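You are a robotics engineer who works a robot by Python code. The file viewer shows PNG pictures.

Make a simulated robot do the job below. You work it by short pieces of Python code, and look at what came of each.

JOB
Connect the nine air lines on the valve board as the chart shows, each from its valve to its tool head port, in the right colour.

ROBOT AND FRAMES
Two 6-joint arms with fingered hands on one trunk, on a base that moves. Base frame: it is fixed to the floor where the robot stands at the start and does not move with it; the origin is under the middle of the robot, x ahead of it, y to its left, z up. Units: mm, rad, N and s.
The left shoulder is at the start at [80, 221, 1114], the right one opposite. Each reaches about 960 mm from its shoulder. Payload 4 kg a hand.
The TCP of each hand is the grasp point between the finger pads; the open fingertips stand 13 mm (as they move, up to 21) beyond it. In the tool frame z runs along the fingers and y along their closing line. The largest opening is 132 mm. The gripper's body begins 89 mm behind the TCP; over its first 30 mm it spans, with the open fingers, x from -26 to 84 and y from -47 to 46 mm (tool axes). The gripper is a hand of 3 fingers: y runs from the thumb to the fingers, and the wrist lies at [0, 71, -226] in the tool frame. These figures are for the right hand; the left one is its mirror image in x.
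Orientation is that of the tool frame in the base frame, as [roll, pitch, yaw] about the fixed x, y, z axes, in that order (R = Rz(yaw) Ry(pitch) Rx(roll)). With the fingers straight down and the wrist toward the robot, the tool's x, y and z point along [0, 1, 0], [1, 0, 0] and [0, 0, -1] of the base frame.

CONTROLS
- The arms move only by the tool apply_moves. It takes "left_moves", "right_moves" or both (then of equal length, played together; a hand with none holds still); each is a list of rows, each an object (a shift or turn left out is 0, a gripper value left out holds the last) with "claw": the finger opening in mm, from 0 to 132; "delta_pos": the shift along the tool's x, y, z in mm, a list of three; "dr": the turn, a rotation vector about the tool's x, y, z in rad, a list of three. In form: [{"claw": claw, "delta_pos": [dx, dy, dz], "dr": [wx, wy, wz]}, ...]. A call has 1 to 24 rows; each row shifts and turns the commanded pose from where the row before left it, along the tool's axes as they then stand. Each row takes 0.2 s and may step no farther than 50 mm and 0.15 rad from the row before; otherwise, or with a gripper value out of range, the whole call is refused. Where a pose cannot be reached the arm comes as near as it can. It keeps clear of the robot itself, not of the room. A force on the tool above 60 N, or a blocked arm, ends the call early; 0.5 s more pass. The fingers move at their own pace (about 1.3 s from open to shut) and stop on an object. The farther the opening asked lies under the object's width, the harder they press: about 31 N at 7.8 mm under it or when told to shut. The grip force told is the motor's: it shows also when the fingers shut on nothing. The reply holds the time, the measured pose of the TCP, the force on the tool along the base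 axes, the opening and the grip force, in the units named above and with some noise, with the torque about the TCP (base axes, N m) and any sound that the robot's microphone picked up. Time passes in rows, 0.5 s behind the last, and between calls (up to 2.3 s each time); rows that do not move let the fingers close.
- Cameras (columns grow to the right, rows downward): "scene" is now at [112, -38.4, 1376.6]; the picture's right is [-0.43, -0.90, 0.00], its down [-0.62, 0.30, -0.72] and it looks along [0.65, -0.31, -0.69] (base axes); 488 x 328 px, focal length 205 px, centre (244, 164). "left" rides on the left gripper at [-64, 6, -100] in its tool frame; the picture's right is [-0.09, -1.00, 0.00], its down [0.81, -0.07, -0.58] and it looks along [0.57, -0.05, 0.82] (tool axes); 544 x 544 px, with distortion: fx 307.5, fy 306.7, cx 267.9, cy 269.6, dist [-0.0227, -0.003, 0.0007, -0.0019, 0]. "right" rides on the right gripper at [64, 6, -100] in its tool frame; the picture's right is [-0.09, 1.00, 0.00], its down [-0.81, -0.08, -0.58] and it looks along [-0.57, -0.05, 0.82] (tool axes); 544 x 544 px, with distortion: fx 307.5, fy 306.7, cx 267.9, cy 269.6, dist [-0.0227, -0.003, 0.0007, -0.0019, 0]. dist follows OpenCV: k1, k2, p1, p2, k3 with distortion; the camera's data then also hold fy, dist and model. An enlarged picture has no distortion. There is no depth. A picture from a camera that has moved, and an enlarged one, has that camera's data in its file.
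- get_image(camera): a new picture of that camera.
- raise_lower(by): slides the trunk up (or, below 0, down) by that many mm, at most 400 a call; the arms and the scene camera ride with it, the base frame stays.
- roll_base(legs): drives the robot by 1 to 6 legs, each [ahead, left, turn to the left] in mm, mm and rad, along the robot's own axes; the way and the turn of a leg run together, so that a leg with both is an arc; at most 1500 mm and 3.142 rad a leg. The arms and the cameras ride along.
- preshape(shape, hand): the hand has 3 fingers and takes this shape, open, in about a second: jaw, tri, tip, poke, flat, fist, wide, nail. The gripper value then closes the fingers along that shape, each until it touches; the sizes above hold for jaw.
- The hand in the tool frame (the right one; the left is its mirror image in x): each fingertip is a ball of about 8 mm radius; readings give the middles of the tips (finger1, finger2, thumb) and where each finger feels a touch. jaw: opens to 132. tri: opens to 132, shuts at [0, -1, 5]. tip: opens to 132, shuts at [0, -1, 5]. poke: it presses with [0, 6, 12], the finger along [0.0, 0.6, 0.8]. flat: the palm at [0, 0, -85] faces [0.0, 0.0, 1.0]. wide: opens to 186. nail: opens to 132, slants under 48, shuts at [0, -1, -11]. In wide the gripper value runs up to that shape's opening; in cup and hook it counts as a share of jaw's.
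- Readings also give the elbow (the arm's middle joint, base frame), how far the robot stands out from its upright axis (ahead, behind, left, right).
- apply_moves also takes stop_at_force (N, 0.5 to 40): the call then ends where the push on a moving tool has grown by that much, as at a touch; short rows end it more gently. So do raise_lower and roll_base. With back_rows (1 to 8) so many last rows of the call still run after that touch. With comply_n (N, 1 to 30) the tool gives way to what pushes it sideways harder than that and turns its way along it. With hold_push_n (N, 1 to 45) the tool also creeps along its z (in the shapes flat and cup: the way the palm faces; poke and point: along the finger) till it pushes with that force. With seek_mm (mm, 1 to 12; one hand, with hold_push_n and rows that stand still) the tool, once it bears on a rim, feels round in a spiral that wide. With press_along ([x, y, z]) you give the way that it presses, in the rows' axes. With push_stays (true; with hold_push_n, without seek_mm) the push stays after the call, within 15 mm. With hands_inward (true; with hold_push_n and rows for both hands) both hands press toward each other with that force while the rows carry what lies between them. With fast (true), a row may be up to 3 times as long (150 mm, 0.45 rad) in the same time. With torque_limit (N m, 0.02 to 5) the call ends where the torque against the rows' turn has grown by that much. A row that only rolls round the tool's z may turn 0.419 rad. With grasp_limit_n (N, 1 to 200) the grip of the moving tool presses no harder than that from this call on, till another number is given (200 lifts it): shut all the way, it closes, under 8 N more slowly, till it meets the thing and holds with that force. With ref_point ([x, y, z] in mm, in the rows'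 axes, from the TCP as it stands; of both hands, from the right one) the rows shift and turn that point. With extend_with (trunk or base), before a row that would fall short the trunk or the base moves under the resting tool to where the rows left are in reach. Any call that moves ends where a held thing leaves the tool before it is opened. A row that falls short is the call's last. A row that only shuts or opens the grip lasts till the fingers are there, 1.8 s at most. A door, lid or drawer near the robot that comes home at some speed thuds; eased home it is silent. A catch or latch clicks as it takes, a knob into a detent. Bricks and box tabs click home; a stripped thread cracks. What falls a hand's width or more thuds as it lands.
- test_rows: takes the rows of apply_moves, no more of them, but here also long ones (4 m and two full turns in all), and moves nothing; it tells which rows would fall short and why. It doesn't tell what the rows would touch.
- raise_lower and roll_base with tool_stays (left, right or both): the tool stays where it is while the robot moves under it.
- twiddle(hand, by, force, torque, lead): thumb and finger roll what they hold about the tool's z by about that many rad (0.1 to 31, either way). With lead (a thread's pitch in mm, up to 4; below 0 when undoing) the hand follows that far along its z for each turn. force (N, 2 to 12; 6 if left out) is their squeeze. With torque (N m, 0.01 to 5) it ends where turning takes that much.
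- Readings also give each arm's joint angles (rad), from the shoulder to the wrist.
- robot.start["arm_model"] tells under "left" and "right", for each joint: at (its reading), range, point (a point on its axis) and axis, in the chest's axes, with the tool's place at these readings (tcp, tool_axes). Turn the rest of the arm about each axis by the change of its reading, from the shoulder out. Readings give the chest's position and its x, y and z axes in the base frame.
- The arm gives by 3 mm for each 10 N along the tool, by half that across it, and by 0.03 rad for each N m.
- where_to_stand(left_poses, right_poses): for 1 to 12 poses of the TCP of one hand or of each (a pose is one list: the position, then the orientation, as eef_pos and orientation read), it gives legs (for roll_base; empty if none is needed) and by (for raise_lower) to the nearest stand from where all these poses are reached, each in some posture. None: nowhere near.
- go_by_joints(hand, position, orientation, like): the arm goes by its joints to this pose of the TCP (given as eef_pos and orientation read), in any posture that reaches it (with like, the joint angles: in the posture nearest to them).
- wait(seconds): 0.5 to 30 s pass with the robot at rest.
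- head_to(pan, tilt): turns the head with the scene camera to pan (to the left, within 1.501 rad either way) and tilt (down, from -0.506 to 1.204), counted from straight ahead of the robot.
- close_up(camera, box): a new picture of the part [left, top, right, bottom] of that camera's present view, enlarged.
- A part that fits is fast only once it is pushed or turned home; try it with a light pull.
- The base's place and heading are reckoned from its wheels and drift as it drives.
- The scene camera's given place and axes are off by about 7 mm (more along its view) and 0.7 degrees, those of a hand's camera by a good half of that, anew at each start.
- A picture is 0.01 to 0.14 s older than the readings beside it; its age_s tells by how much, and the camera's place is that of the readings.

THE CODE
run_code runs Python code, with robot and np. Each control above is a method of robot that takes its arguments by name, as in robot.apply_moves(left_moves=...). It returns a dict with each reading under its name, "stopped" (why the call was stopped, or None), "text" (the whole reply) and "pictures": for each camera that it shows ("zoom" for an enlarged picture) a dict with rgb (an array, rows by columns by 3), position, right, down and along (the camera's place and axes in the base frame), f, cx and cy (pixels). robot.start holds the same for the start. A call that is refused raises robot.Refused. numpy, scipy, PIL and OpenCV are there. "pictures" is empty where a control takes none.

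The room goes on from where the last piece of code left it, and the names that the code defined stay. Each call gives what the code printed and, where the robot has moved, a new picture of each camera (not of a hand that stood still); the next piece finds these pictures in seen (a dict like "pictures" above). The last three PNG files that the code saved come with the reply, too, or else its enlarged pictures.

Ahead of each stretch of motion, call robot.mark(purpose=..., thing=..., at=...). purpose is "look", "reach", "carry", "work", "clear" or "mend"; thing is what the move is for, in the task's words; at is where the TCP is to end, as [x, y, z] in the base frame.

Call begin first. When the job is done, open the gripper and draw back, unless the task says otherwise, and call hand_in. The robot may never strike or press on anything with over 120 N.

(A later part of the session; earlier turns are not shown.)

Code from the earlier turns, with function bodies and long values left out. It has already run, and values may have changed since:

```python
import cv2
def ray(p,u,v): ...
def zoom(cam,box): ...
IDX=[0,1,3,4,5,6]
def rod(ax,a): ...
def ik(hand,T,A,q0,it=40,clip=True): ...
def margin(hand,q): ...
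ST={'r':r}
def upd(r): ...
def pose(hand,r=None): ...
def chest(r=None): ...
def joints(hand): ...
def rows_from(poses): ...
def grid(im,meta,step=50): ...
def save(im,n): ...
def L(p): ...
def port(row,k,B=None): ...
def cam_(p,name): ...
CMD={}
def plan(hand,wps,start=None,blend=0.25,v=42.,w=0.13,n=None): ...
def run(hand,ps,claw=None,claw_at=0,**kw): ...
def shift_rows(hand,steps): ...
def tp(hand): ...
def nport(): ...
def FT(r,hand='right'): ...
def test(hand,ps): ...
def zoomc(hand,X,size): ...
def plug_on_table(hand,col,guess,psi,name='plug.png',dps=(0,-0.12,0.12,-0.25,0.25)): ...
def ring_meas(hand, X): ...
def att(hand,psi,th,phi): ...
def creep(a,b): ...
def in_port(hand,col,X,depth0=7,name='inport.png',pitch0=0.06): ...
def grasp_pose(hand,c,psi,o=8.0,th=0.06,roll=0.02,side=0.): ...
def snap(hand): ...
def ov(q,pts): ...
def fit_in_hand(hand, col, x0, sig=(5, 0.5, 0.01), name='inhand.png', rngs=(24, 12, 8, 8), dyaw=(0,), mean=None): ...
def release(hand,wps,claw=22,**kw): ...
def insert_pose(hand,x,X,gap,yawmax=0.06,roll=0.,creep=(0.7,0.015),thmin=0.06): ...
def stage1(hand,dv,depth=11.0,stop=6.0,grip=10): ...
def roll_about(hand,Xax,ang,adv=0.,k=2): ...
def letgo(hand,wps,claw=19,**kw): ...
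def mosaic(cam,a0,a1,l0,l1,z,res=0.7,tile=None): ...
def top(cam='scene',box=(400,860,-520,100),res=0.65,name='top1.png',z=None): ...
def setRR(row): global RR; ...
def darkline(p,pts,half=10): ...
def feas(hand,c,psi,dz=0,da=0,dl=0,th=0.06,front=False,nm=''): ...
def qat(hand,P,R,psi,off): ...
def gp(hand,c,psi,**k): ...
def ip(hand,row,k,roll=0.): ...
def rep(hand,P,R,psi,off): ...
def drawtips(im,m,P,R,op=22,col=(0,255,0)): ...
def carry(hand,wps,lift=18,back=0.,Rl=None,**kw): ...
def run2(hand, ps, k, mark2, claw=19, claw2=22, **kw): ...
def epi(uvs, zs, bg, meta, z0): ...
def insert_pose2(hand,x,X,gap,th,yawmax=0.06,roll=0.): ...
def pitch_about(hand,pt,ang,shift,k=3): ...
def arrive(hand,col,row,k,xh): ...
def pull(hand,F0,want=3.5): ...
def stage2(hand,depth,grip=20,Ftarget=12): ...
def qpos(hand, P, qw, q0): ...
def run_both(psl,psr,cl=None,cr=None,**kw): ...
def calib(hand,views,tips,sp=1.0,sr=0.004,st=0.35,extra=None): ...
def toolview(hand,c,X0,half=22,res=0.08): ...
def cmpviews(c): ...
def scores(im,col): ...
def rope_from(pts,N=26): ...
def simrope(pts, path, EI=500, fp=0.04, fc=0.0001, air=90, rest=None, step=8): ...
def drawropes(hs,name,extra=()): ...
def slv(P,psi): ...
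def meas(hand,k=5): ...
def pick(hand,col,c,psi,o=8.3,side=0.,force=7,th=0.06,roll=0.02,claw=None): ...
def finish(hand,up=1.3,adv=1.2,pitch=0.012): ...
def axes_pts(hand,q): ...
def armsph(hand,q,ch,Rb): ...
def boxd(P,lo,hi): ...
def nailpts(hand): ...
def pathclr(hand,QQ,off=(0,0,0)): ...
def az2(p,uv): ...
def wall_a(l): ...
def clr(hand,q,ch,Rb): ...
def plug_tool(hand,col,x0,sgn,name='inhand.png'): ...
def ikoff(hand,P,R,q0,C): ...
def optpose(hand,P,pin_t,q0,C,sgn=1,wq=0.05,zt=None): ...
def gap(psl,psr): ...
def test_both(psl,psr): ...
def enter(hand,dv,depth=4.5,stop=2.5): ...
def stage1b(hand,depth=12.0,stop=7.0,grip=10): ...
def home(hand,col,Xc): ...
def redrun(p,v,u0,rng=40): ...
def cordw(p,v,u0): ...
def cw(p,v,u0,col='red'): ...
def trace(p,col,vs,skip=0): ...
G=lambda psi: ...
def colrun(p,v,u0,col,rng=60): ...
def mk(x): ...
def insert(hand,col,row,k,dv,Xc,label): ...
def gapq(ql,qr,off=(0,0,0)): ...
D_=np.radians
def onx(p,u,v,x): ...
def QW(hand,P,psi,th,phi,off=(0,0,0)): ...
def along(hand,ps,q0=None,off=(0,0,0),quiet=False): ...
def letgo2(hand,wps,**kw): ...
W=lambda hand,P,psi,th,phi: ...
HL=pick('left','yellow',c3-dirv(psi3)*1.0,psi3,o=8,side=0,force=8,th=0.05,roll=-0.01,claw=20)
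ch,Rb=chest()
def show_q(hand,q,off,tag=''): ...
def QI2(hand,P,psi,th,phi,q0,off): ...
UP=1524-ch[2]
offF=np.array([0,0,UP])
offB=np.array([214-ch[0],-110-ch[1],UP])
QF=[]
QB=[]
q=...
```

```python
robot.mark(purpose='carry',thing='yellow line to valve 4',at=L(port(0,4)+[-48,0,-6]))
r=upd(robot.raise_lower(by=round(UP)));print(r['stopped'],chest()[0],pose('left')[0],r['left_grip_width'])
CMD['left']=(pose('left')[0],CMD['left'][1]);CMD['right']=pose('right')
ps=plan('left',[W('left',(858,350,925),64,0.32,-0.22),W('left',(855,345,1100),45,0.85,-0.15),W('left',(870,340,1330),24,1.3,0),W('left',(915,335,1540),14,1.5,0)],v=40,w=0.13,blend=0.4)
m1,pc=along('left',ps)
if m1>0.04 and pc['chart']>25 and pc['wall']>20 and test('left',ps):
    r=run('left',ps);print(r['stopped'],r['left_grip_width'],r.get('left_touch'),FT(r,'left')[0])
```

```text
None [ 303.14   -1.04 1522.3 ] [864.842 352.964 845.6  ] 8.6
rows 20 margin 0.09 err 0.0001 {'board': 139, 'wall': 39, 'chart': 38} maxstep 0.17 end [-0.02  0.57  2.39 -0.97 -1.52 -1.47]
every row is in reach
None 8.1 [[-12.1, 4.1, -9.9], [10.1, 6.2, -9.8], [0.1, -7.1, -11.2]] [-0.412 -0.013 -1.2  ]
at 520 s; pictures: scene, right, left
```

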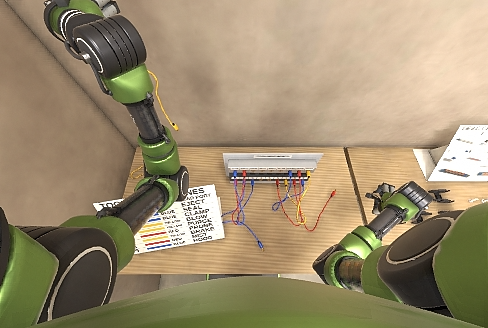

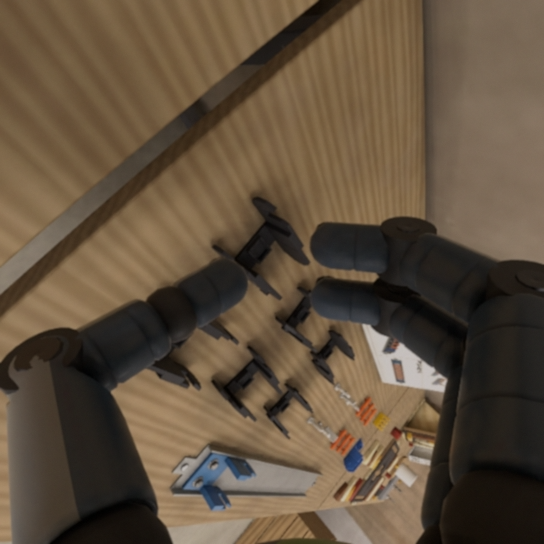

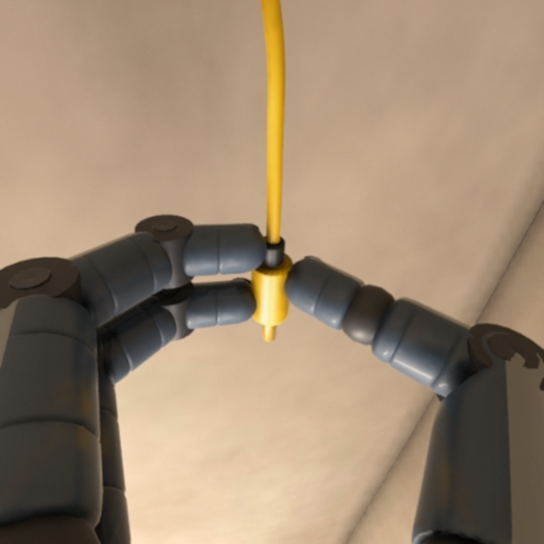

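```python
zs=cam_(zoom('scene',[120,55,240,135]),'scene');save(cv2.resize(zs['rgb'],None,fx=2,fy=2,interpolation=cv2.INTER_CUBIC),'s.png')
base=cam_(robot.get_image(camera='scene')['pictures']['scene'],'scene');o,d=ray(base,177,129)
for a_ in(890,915,940):print((o+d*(a_-o[0])/d[0]).round())
ch,Rb=chest();offB=np.array([214-ch[0],-110-ch[1],0])
WB=[((832,60,1545),-4,1.5,0),((775,-140,1530),-28,1.5,0),((665,-300,1450),-56,1.45,0),((540,-365,1360),-88,1.4,0),((478,-355,1290),-102,1.38,0),((465,-275,1195),-100,1.28,0),((505,-185,1100),-80,1.0,0),((575,-120,1005),-42,0.75,0),((660,-88,900),-8,0.4,0),((730,-80,845),0,0.08,0)]
psT=plan('left',[W('left',np.array(w[0])-offB,*w[1:]) for w in WB],v=45,w=0.14,blend=0.4);print(len(psT));test('left',psT)
```

```text
[ 890.  255. 1127.]
[ 915.  268. 1094.]
[ 940.  281. 1062.]
40
every row is in reach
at 526 s; pictures: scene, s.png
```

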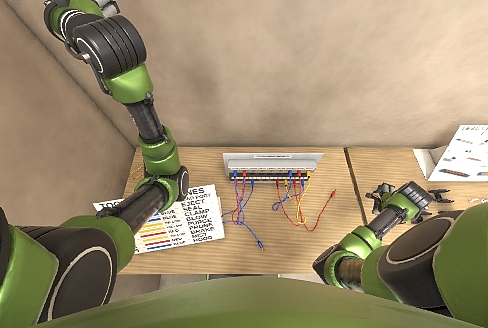

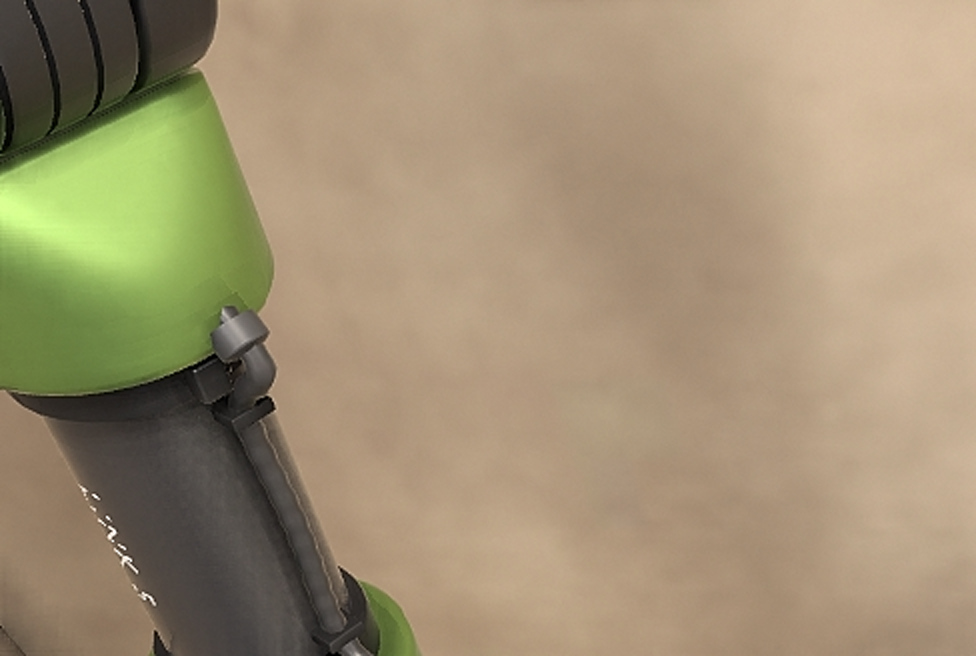

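```python
p=robot.get_image(camera='left')['pictures']['left'];held=(scores(p['rgb'][255:330,250:295],'yellow')['body']>0.5).mean();print(held)
if held>0.15:
    r=upd(robot.roll_base(legs=[[float(offB[0]),float(offB[1]),0]]));print(r['stopped'],chest()[0],r['left_grip_width'],r.get('left_touch'))
    for h in('left','right'):CMD[h]=pose(h)
    ps=plan('left',[W('left',*w) for w in WB[:4]]+[W('left',(490,-358,1312),-99,1.38,0)],v=36,w=0.13,blend=0.4)
    m1,pc=along('left',ps);g=min(gapq(q,joints('right')) for q in ST['info']['QQ'][::4]);print(g)
    if m1>0.05 and g>25 and test('left',ps):
        r=run('left',ps);print(r['stopped'],r['left_grip_width'],r.get('left_touch'),FT(r,'left')[0])
```

```text
0.31881481481481483
None [ 215.171 -109.22  1522.8  ] 8.1 [[-11.6, 4.6, -11.3], [11.2, 5.4, -9.8], [0.0, -7.6, -10.8]]
rows 25 margin 0.12 err 0.0 {'board': 299, 'wall': 182, 'chart': 177} maxstep 0.06 end [-0.98 -0.06  2.39  0.05 -0.91 -1.73]
69
every row is in reach
None 8.0 [[-11.8, 3.8, -10.4], [11.0, 6.0, -9.8], [0.0, -5.8, -10.5]] [-0.152 -0.563  0.2  ]
at 540 s; pictures: scene, right, left
```

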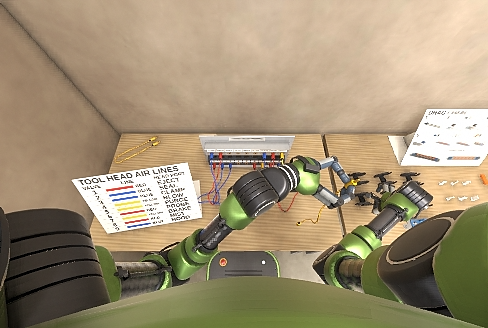

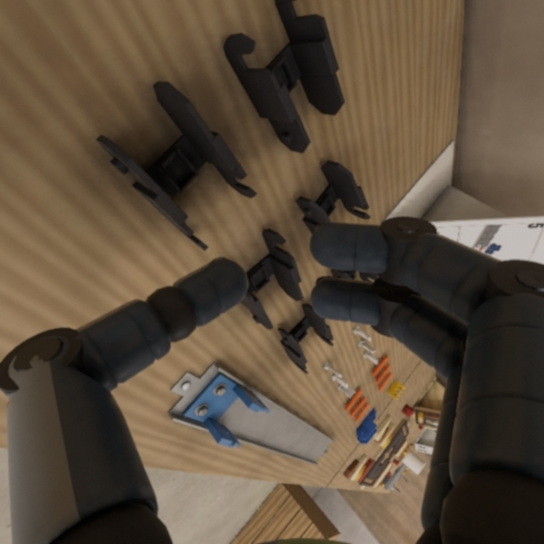

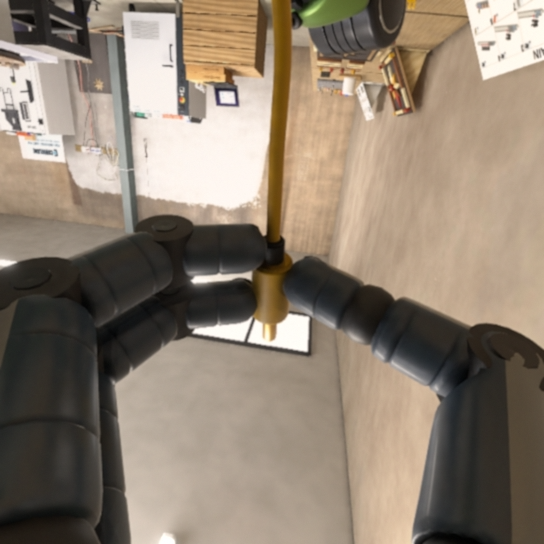

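```python
WL=[((478,-356,1268),-102,1.38,0),((470,-335,1240),-102,1.35,0),((468,-270,1172),-100,1.26,0),((508,-188,1082),-80,1.0,0),((575,-125,990),-42,0.75,0),((640,-98,918),-14,0.48,0)]
ps=plan('left',[W('left',*w) for w in WL],v=26,w=0.11,blend=0.3)
m1,pc=along('left',ps);g=min(gapq(q,joints('right')) for q in ST['info']['QQ'][::4]);print(g)
if m1>0.05 and g>25 and test('left',ps):
    r=run('left',ps);print(r['stopped'],r['left_grip_width'],r.get('left_touch'),FT(r,'left')[0])
    top('scene',(400,900,-520,120),0.6,'top1.png',z=804)
```

```text
rows 25 margin 0.18 err 0.0 {'board': 143, 'wall': 289, 'chart': 120} maxstep 0.09 end [-0.83 -0.11  1.71 -0.82 -1.65 -0.86]
62
every row is in reach
None 7.9 [[-12.2, 4.5, -7.0], [10.6, 4.8, -8.8], [0.9, -6.3, -10.1]] [ 0.082 -0.289  0.8  ]
at 551 s; pictures: scene, left, top1.png
```

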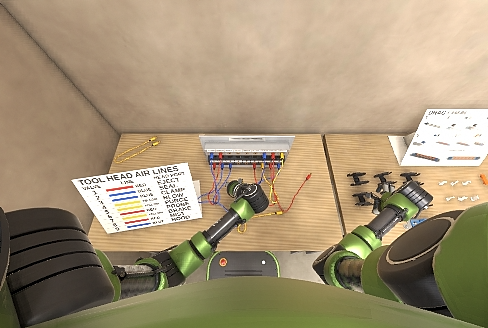

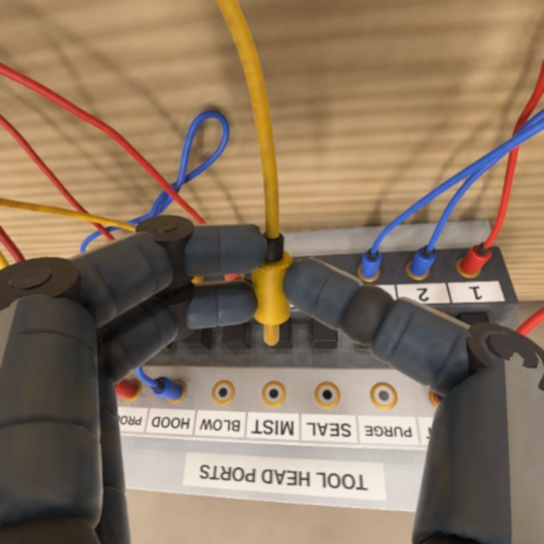

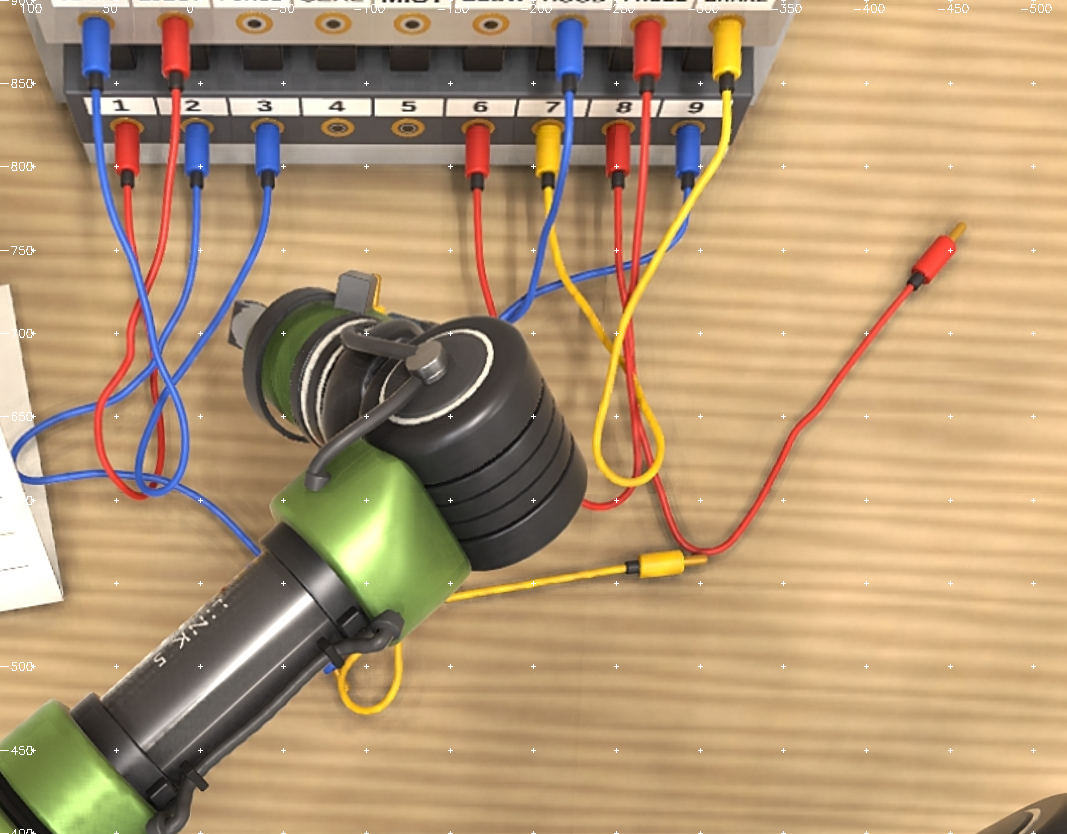

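```python
hand='left';setRR(0)
xh,_,_=fit_in_hand('left','yellow',HL[0]+[0,0,0.5,0,-0.03],sig=(0.7,2,0.12),mean=HL[0],dyaw=(0,-0.05,0.05))
o=ring_meas('left',port(0,4));print(o and ((o['X']-port(0,4)).round(1),o['r'],o['cov']))
```

```text
in hand [ 8.  -0.4 -4.9] yaw -5.4 el -2.3 tip [35.9 -3.1 -6. ] inl 176 of 192 0.55
None
at 551 s; pictures: inhand.png
```

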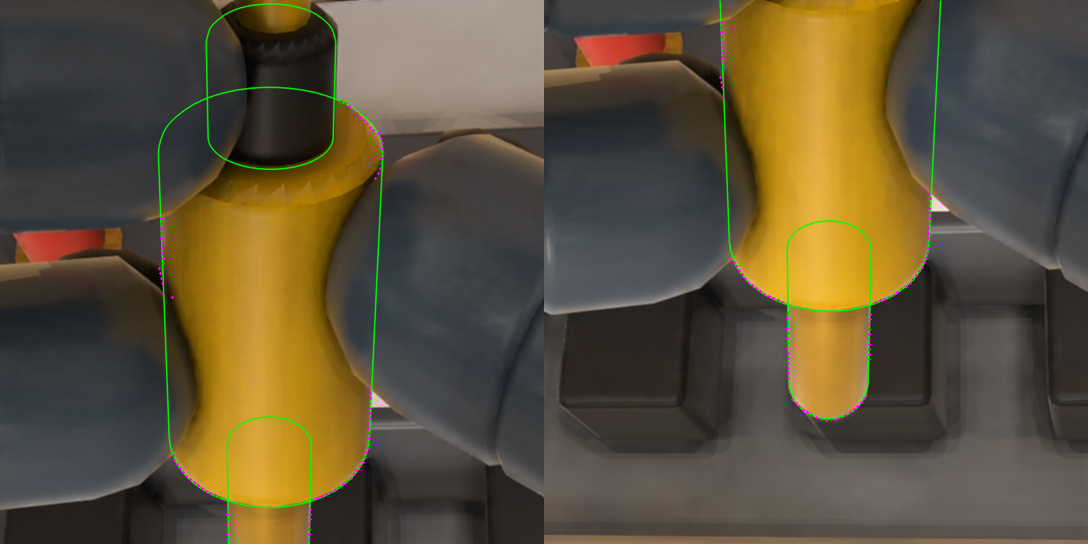

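```python
pi_,Ri=insert_pose2('left',xh,port(0,4),15.0,0.0,yawmax=0.07,roll=0.0)
ps=plan('left',[W('left',(700,-84,866),-2,0.2,0),(pi_+[-10,0,2],Ri),(pi_,Ri)],v=22,w=0.11,blend=0.2)
m1,pc=along('left',ps)
if m1>0.05 and test('left',ps):
    r=run('left',ps);print(r['stopped'],r['left_grip_width'],r.get('left_touch'),FT(r,'left')[0])
    if not r['stopped']:
        if 'left' not in CMD:CMD['left']=ps[-1]
        setRR(0);xh2,ch_,dh,dv,Xc=arrive('left','yellow',0,4,xh)
```

```text
rows 8 margin 0.3 err 0.0 {'board': 11, 'wall': 218, 'chart': 118} maxstep 0.09 end [-0.53  0.46  0.81 -0.61 -1.62 -1.02]
every row is in reach
None 7.8 [[-11.2, 4.3, -6.6], [10.1, 4.7, -7.1], [1.2, -6.0, -10.1]] [ 0.783 -0.193 -0.3  ]
in hand [ 8.1 -0.6 -3.5] yaw -5.6 el -0.4 tip [35.9 -3.3 -3.7] inl 135 of 167 0.52
ring off [ 0.  -1.2  0.1] r 9.372 cov 1.0 range diff 0.7
port - tip [15.2 -1.3  2.1] port [791.4 -80.9 847.1]
world pitch 0.4 yaw 1.6
at 554 s; pictures: scene, left, inhand.png, look.png
```

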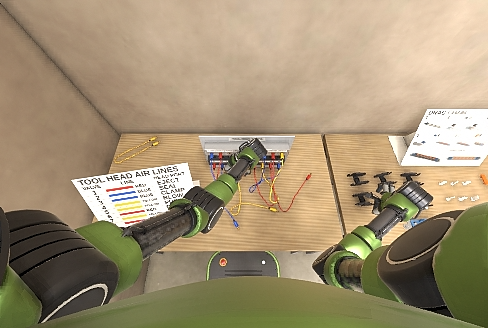

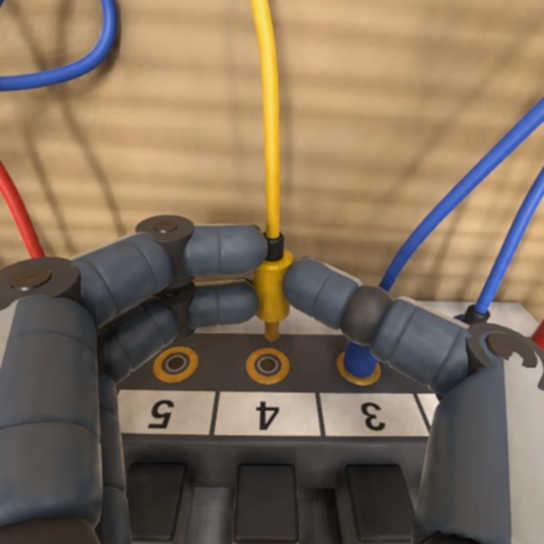

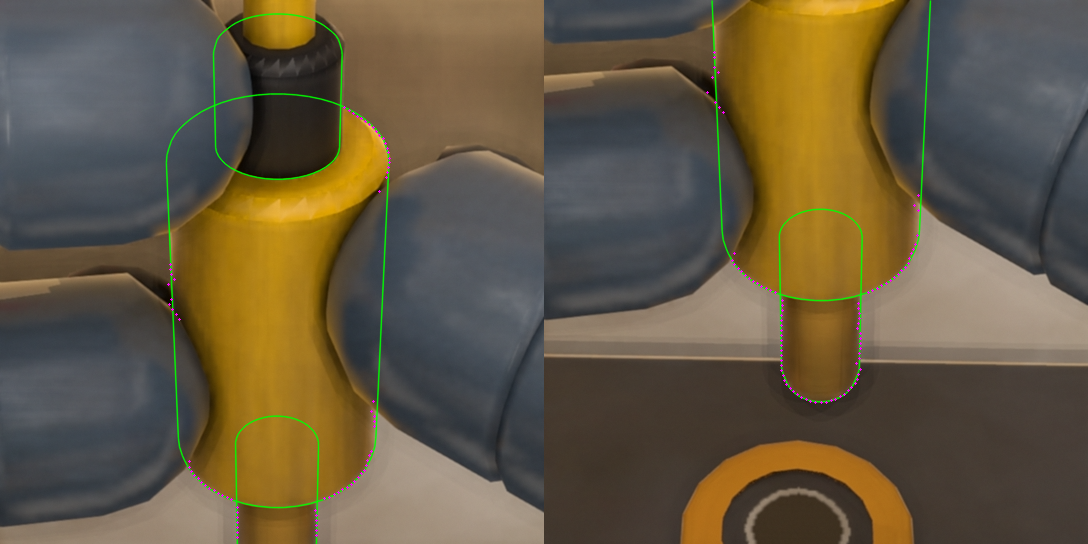

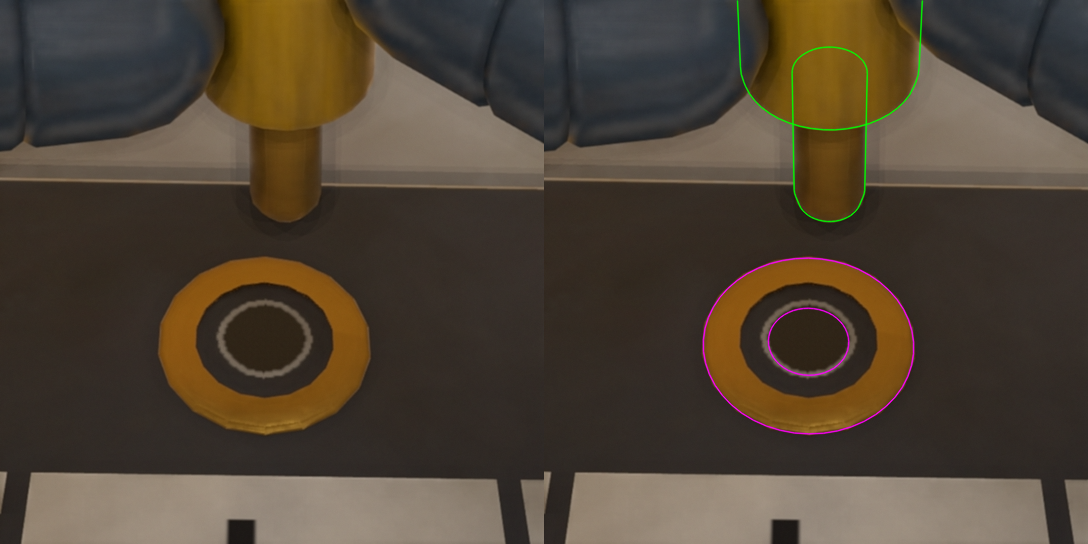

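```python
setRR(0);robot.mark(purpose='work',thing='yellow line into valve 4',at=L(Xc+[-21,0,-6]))
r=enter('left',dv+[0,0,0.3],depth=9.5,stop=6.0)
x,X1=in_port('left','yellow',Xc,depth0=float(np.clip(ST['depth']-1,1,12)),pitch0=0.0)
```

```text
enter: stopped in row 14 (left hand): the force on the tool changed by as muc F (array([-0.274,  0.234,  0.   ]), array([-0.018,  0.026,  0.03 ])) grip 7.4 [[-13.4, 3.6, -3.8], [8.9, 5.2, -6.0], [1.2, -5.8, -9.3]] depth 4.7
ring (array([790.4, -80.8, 846.9]), 0.78) depth 5.2 yaw,pitch [0.9 2.3] [0.1 0.1] inl 26 46
at 557 s; pictures: scene, left, inport.png
```

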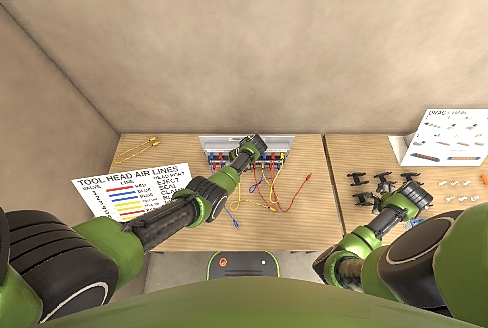

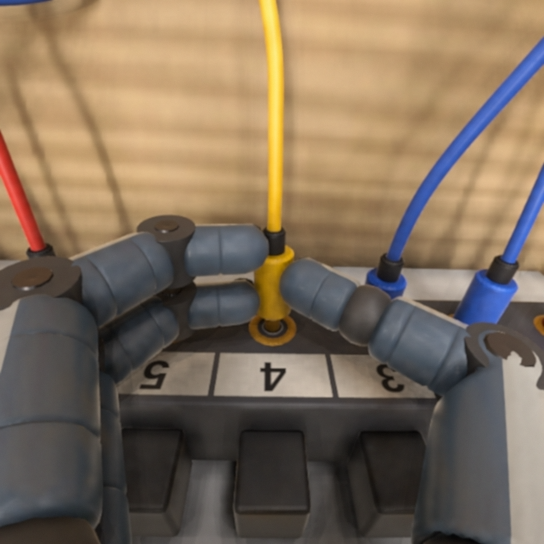

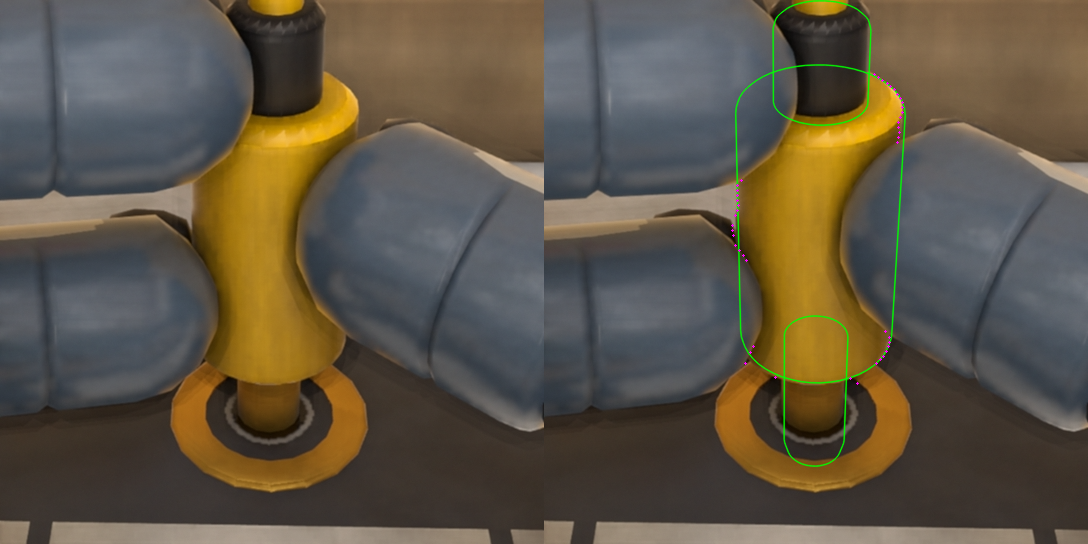

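```python
n=nport();T,A=CMD['left'];print(T,pose('left')[0])
ps=pitch_about('left',[8,0,-2.5],0.03,n*7.0+[0,0,1.2],k=5); print(ps[-1][0],ps[-1][1][:,0])
```

```text
[760.055 -82.008 843.643] [760.073 -83.734 843.6  ]
[767.133 -81.936 844.605] [ 0.998 -0.06   0.03 ]
at 557 s; pictures: none, as the robot has not moved
```

```python
rows=rows_from(ps)
r=upd(robot.apply_moves(left_moves=rows+[{}],stop_at_force=9))
CMD['left']=ps[-1] if not r['stopped'] else (pose('left')[0],pose('left')[1])
print(r['stopped'],FT(r,'left')[0],r['left_grip_width'],r.get('left_touch'),pose('left')[0])
x,X1=in_port('left','yellow',Xc,depth0=9.0,pitch0=0.02)
```

```text
None [-7.474 -1.501  1.1  ] 6.2 [[-9.1, 4.2, -4.6], [7.5, 4.7, -4.7], [0.6, -6.0, -8.9]] [762.836 -82.117 845.1  ]
ring (array([792.5, -81.3, 849.9]), 0.61) depth 7.4 yaw,pitch [0.7 1.5] [ 0.1 -0.2] inl 25 42
at 558 s; pictures: scene, inport.png
```

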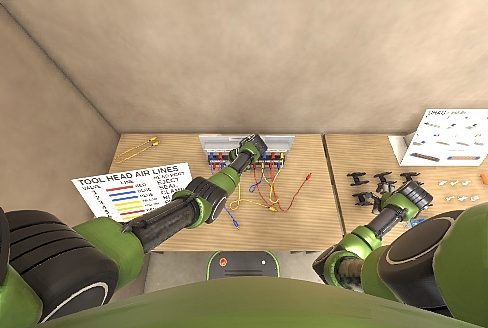

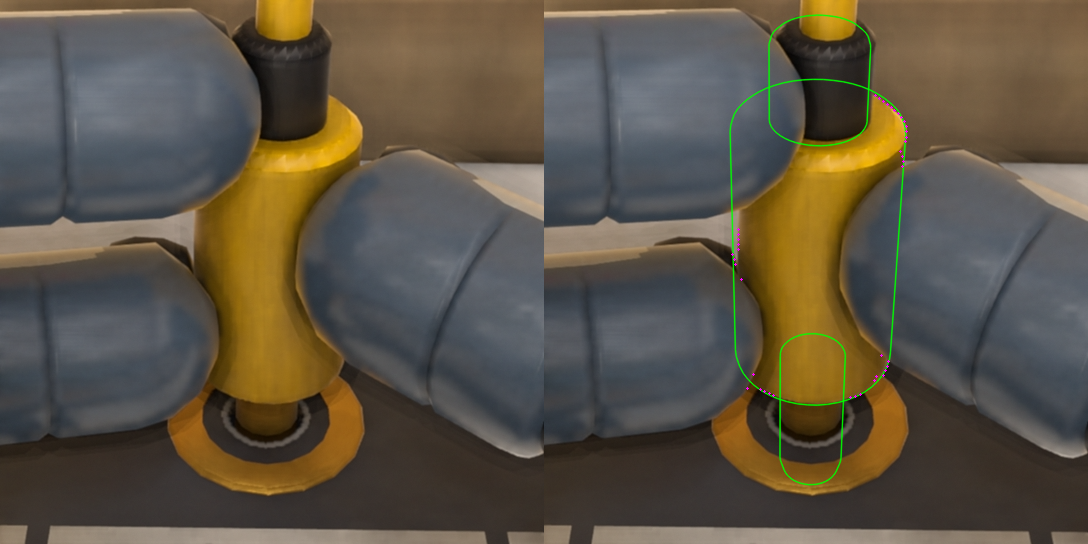

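```python
T,A=CMD['left'];R2=rod(np.cross(nport(),[0,0,1.]),0.032)@A
p1=[(T,A),(T+[-2.2,0,-0.4],A),(T+[-4.2,-0.3,-0.9],A)]
r=upd(robot.apply_moves(left_moves=rows_from(p1)+[{'claw':18}]));CMD['left']=p1[-1]
print(r['left_grip_width'],FT(r,'left')[0],pose('left')[0])
xa,_,_=fit_in_hand('left','yellow',[7.8,-0.5,-2.5,-0.08,0.0],sig=(5,3,0.1),name='inhand0.png',dyaw=(0,0.05))
```

```text
18.0 [-0.632  0.028 -0.6  ] [762.861 -83.669 843.   ]
in hand [ 7.  -1.4 -1.8] yaw -4.3 el -4.7 tip [34.9 -3.5 -4.1] inl 267 of 310 0.36
at 560 s; pictures: scene, left, inhand0.png
```

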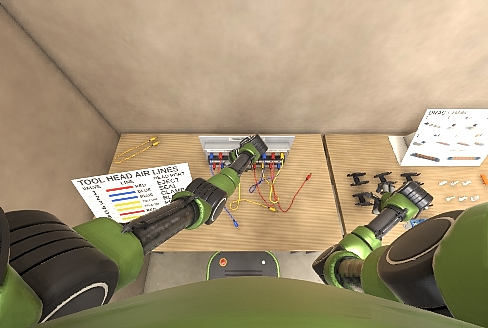

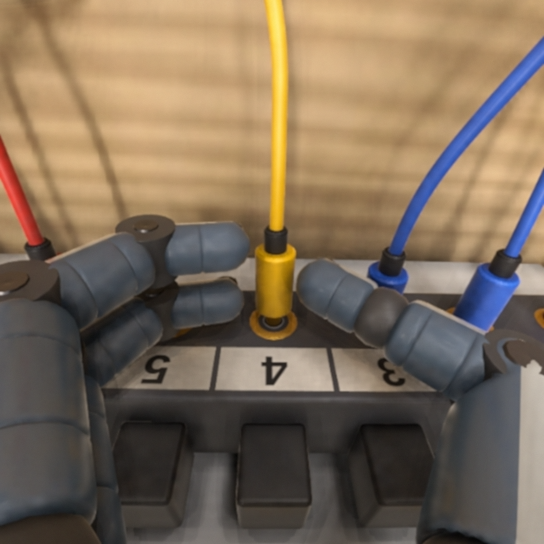

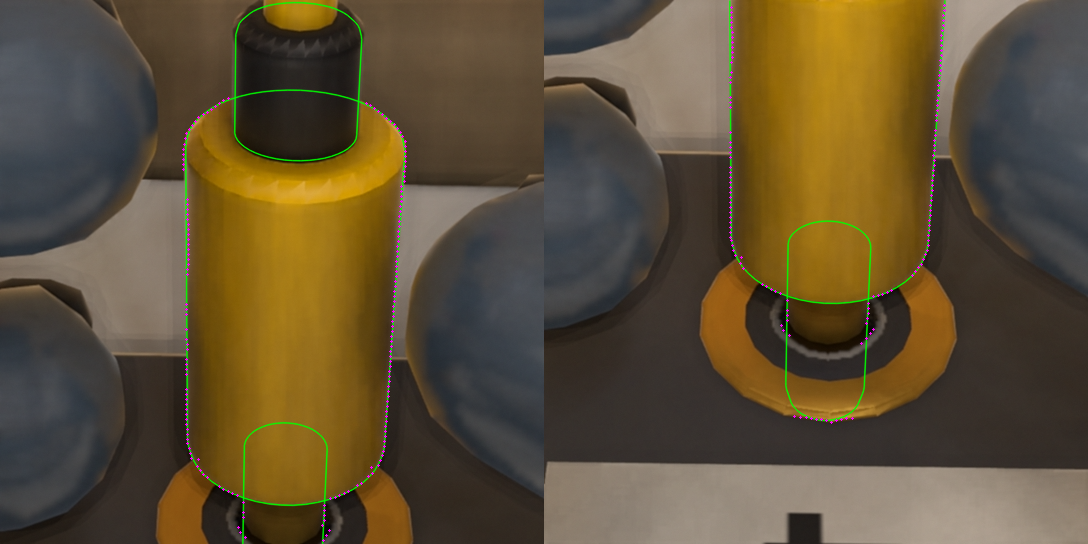

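```python
T,A=CMD['left'];sh=A@np.array([-1.3,-1.0,4.8])
ps=pitch_about('left',[7,-1.4,-2],0.032,sh,k=2)
r=upd(robot.apply_moves(left_moves=rows_from(ps)+[{},{'claw':0},{}],grasp_limit_n=10));CMD['left']=ps[-1]
print(r['left_grip_width'],r['left_gripper_force'],r.get('left_touch'),FT(r,'left')[0],pose('left')[0],CMD['left'][0])
x,X1=in_port('left','yellow',Xc,depth0=7.4,pitch0=0.0)
```

```text
8.8 9.6 [[-12.0, 5.0, -10.0], [10.3, 6.5, -10.0], [1.0, -6.0, -11.2]] [-0.164 -0.192  0.23 ] [761.544 -82.692 838.9  ] [761.914 -81.158 838.647]
ring (array([790.8, -81.2, 847.1]), 0.72) depth 7.6 yaw,pitch [0.7 3.9] [-0.2  0.2] inl 57 79
at 562 s; pictures: scene, left, inport.png
```

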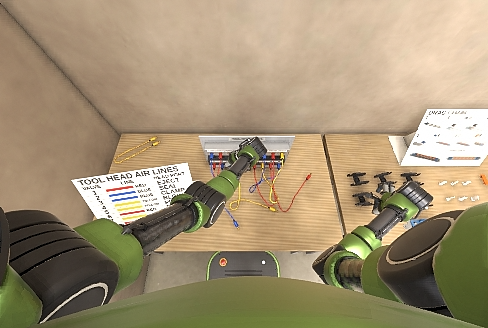

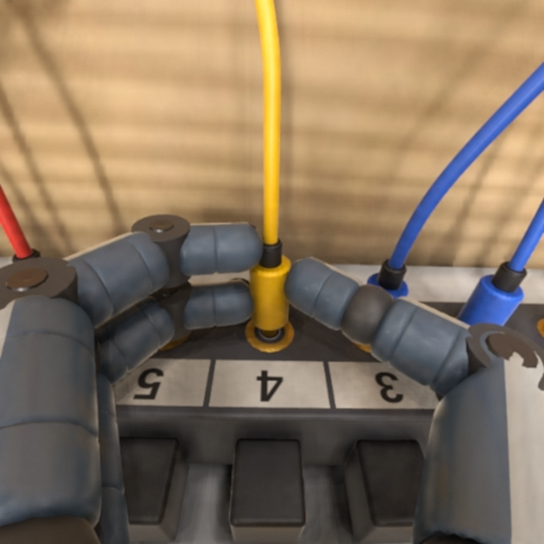

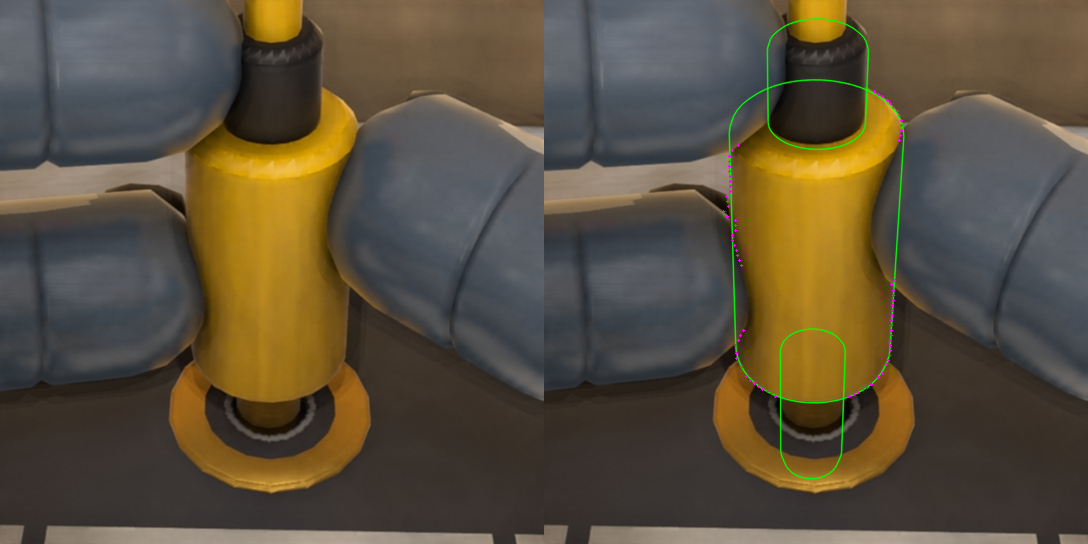

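```python
def stage2(hand,depth,grip=20,Ftarget=12,lift=0.):
    n=nport();T,A=CMD[hand];F=FT(ST['r'],hand)[0];F0=max(0,-F@n);go=(15.5-depth)+(Ftarget-F0)*0.5;k=int(np.ceil(go/1.7))
    fix=np.array([0,np.clip(F[1]*0.25,-0.8,0.8)*(abs(F[1])>1.2),np.clip(F[2]*0.35,-1.2,1.2)*(abs(F[2])>0.9)+lift])
    sag=0.15*max(0,Ftarget-F0)
    steps=[n*go/k+fix*(i==0)+np.array([0,0,sag/min(k,3)])*(i<3) for i in range(k)]
    rows=shift_rows(hand,steps);rows[0]['claw']=0
    r=upd(robot.apply_moves(**{hand+'_moves':rows+[{},{}]},stop_at_force=max(8,20-F0),grasp_limit_n=grip))
    full=T+np.sum(steps,0);m=(pose(hand)[0]+tp(hand)[0])/2
    CMD[hand]=(full+n*((m-full)@n),A) if r['stopped'] else (full,A)
    print('home:',[l for l in r['text'].split('\n') if 'heard' in l],r['stopped'] and r['stopped'][:40],'F',FT(r,hand),'grip',r[hand+'_grip_width'],r[hand+'_gripper_force'],r.get(hand+'_touch'),m)
    ST['snap']='snap' in r['text']
    return r
def home2(hand,dep,lift=0.):
    n=nport();r=stage2(hand,dep,lift=lift);F=FT(r,hand)[0]
    if not ST['snap'] and not r['stopped'] and -F@n<17 and F[2]>1.5: r=finish(hand,up=min(2.0,F[2]*0.5),adv=1.0)
    s1=snap(hand)
    if not ST['snap']: save(s1,'snap.png');return False
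    r=pull(hand,max(0,-FT(r,hand)[0]@n),want=5.5);s2=snap(hand);save(np.concatenate([s1,s2],1),'snap.png');return True
print(home2('left',7.6,lift=1.1))
```

```text
home: ['heard: snap'] None F (array([-13.228,   0.782,   0.58 ]), array([-0.078, -0.531, -0.03 ])) grip 8.8 19.7 [[-12.1, 6.7, -11.4], [10.5, 6.4, -10.0], [-0.8, -6.4, -12.1]] [770.263 -80.701 839.954]
pull [2.678 2.612 0.1  ] grip 13.3 8.8 cmd [766.372 -81.113 839.088] meas [769.197 -80.724 839.6  ] None None
True
at 565 s; pictures: scene, left, snap.png
```

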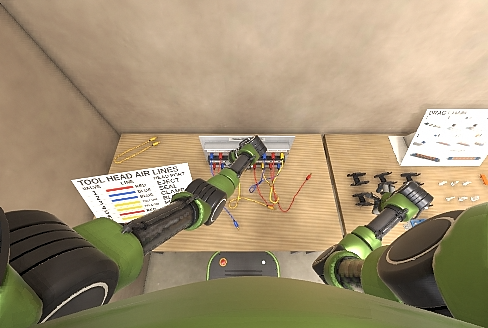

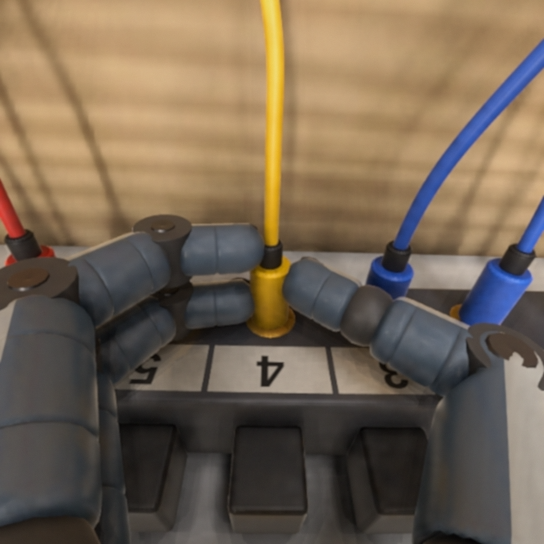

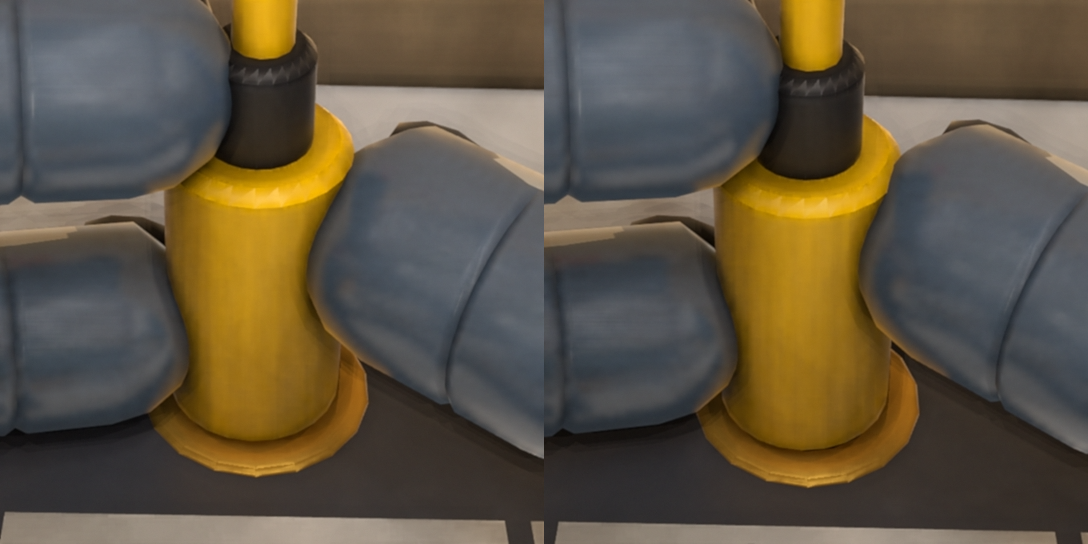

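```python
T,A=CMD['left'];T=T+nport()*1.0
p1=[CMD['left'],(T+[0,0,0.3],A),(T+[0,0,2.5],A),(T+[-1,0,8],A)]
ps=p1+plan('left',[(T+[-8,-1,26],A),W('left',(700,-92,900),0,0.2,0),W('left',(690,-70,1060),0,0.5,-0.1),W('left',(740,80,1170),-20,0.55,-0.2),W('left',(790,235,1180),-40,0.45,-0.2)],start=p1[-1],v=46,w=0.14,blend=0.3)[1:]
m1,pc=along('left',ps);ch,Rb=chest();print(clr('left',ST['info']['q'],ch+[89,109,0],Rb))
if m1>0.05 and pc['chart']>25 and test('left',ps):
    robot.mark(purpose='clear',thing='yellow plug at valve 4',at=L(ps[4][0]))
    r=run2('left',ps,4,dict(purpose='reach',thing='yellow line for valve 5',at=L([928,389,798])),claw=19,claw2=20);print(r['stopped'])
    top('scene',(400,900,-520,120),0.6,'top1.png',z=804)
```

```text
rows 18 margin 0.06 err 0.0 {'board': -7, 'wall': 180, 'chart': 79} maxstep 0.14 end [ 0.39  0.34  1.99  0.07 -1.7  -2.43]
{'board': np.float64(278.10832362835833), 'wall': np.float64(90.11957127204039), 'chart': np.float64(118.3916470719945)}
every row is in reach
None
at 570 s; pictures: scene, left, top1.png
```

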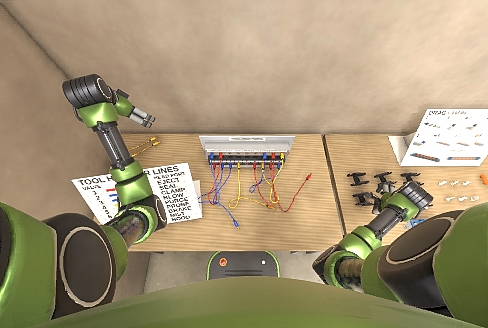

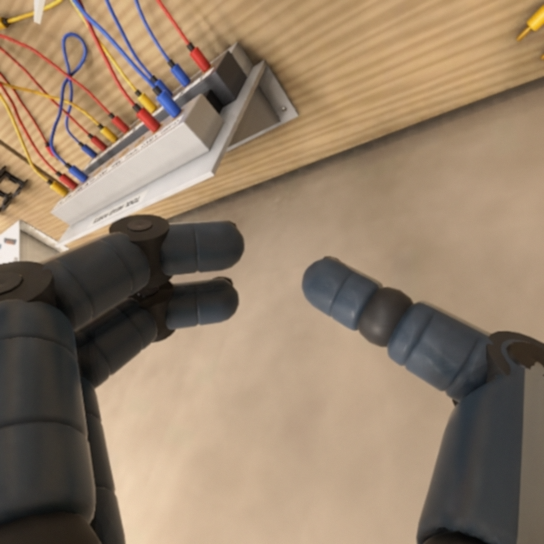

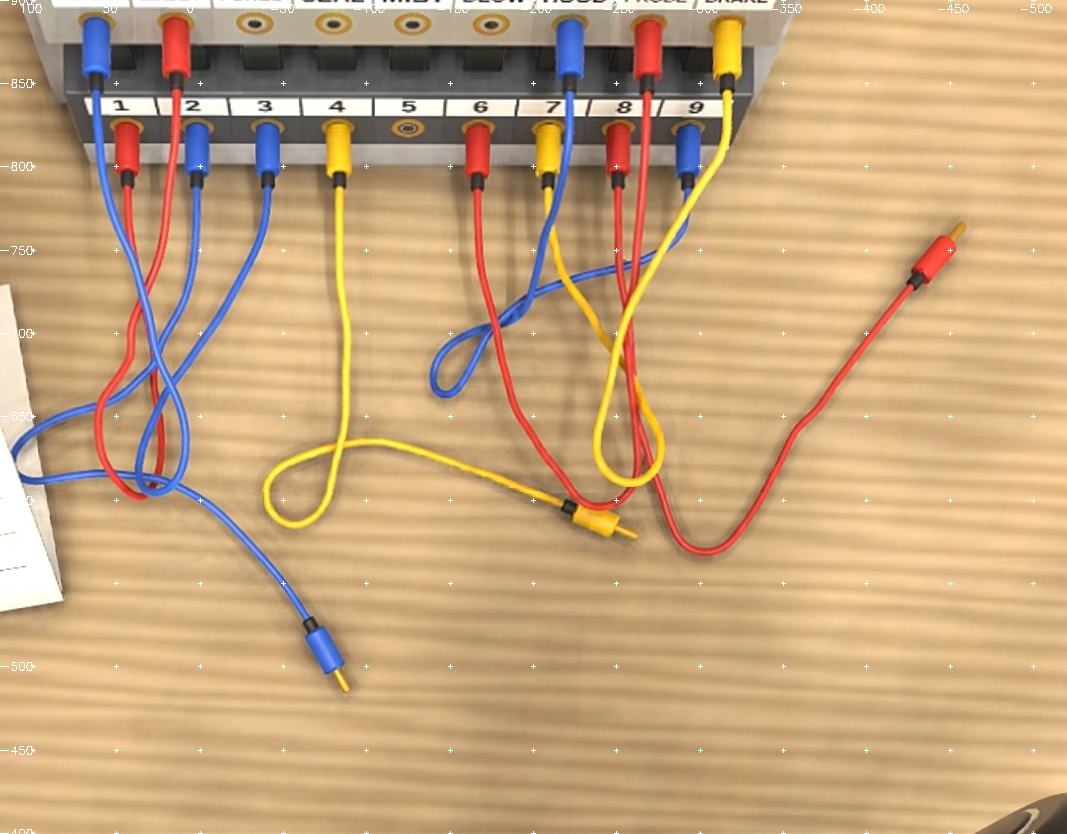

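```python
ch,Rb=chest();print(ch)
c,psi=np.array([932.6,381.8,803.8]),D_(-56.8);pg,Rg=grasp_pose('left',c,psi,o=8,th=0.05,roll=-0.01)
for a_,l_ in((288,0),(292,0),(296,0),(282,30),(286,30),(290,30)):
    off=np.array([a_-ch[0],l_-ch[1],0.]);o=[]
    for h in(-2,30,60):
        q,e,ch_,_=qat('left',pg+[0,0,h],Rg,psi,off);cl=clr('left',q,ch_,Rb);o.append((float(round(q[3],2)),float(round(margin('left',q),2)),float(round(e,3)),round(cl['chart']),round(cl['wall'])))
    print(a_,l_,o)
```

```text
[ 214.359 -110.387 1523.2  ]
288 0 [(0.39, 0.36, 0.0, 38, 20), (0.74, 0.4, 0.0, 26, 20), (0.92, 0.34, 0.0, 30, 20)]
292 0 [(0.46, 0.43, 0.0, 32, 20), (0.77, 0.39, 0.0, 24, 20), (0.94, 0.33, 0.0, 29, 20)]
296 0 [(0.52, 0.48, 0.0, 27, 20), (0.8, 0.38, 0.0, 22, 20), (0.97, 0.33, 0.0, 27, 20)]
282 30 [(0.42, 0.38, 0.0, 35, 20), (0.75, 0.5, 0.0, 25, 20), (0.93, 0.43, 0.0, 30, 20)]
286 30 [(0.48, 0.45, 0.0, 29, 20), (0.78, 0.49, 0.0, 23, 20), (0.95, 0.42, 0.0, 28, 20)]
290 30 [(0.54, 0.5, 0.0, 25, 20), (0.81, 0.48, 0.0, 21, 20), (0.97, 0.41, 0.0, 26, 20)]
at 570 s; pictures: none, as the robot has not moved
```

```python
r=upd(robot.roll_base(legs=[[76,110,0]]));print(r['stopped'],chest()[0])
for h in('left','right'):CMD[h]=pose(h)
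hand='left';c,psi=plug_on_table('left','yellow',c,psi);pg,Rg=grasp_pose('left',c,psi,o=8,th=0.05,roll=-0.01)
ps=plan('left',[W('left',(905,380,1020),-52,0.2,-0.12),(pg+[-6,0,95],Rg)],v=40,w=0.13,blend=0.3)
m1,pc=along('left',ps)
if m1>0.05 and pc['chart']>22 and pc['wall']>18 and test('left',ps):
    r=run('left',ps,claw=20);print(r['stopped'],chest()[0],joints('left')[IDX])
    if 'left' not in CMD:CMD['left']=pose('left')
    c,psi=plug_on_table('left','yellow',c,psi)
    M,m=mosaic('left',880,1040,280,480,797.5,res=0.25);save(grid(M,m),'top1.png')
```

```text
None [ 289.802   -1.297 1523.6  ]
Traceback (most recent call last):
  File "code59", line 7, in zoomc
    base=camc(hand,robot.get_image(camera=hand)['pictures'][hand]);return camc(hand,zoom_at(hand,base,X,size))
                                                                          ~~~~^^^^^^^^^^^^^^^^^^^^^^^^^^^^^^^^
  File "code59", line 3, in camc
    q,_,_=tool_cam(hand,raw);T,A=CMD[hand];p=dict(q);p['position']=T+A@q['position']
          ~~~~~~~~^^^^^^^^^^
  File "code39", line 4, in tool_cam
    rt=tfp(raw);T,A=toolpose(hand,rt);p=cor(rt,CORR[hand]);q=dict(p);q['position']=A.T@(p['position']-T)
  File "code18", line 4, in tfp
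    q=dict(p)
TypeError: 'NoneType' object is not iterable
at 572 s; pictures: scene, right, left
```

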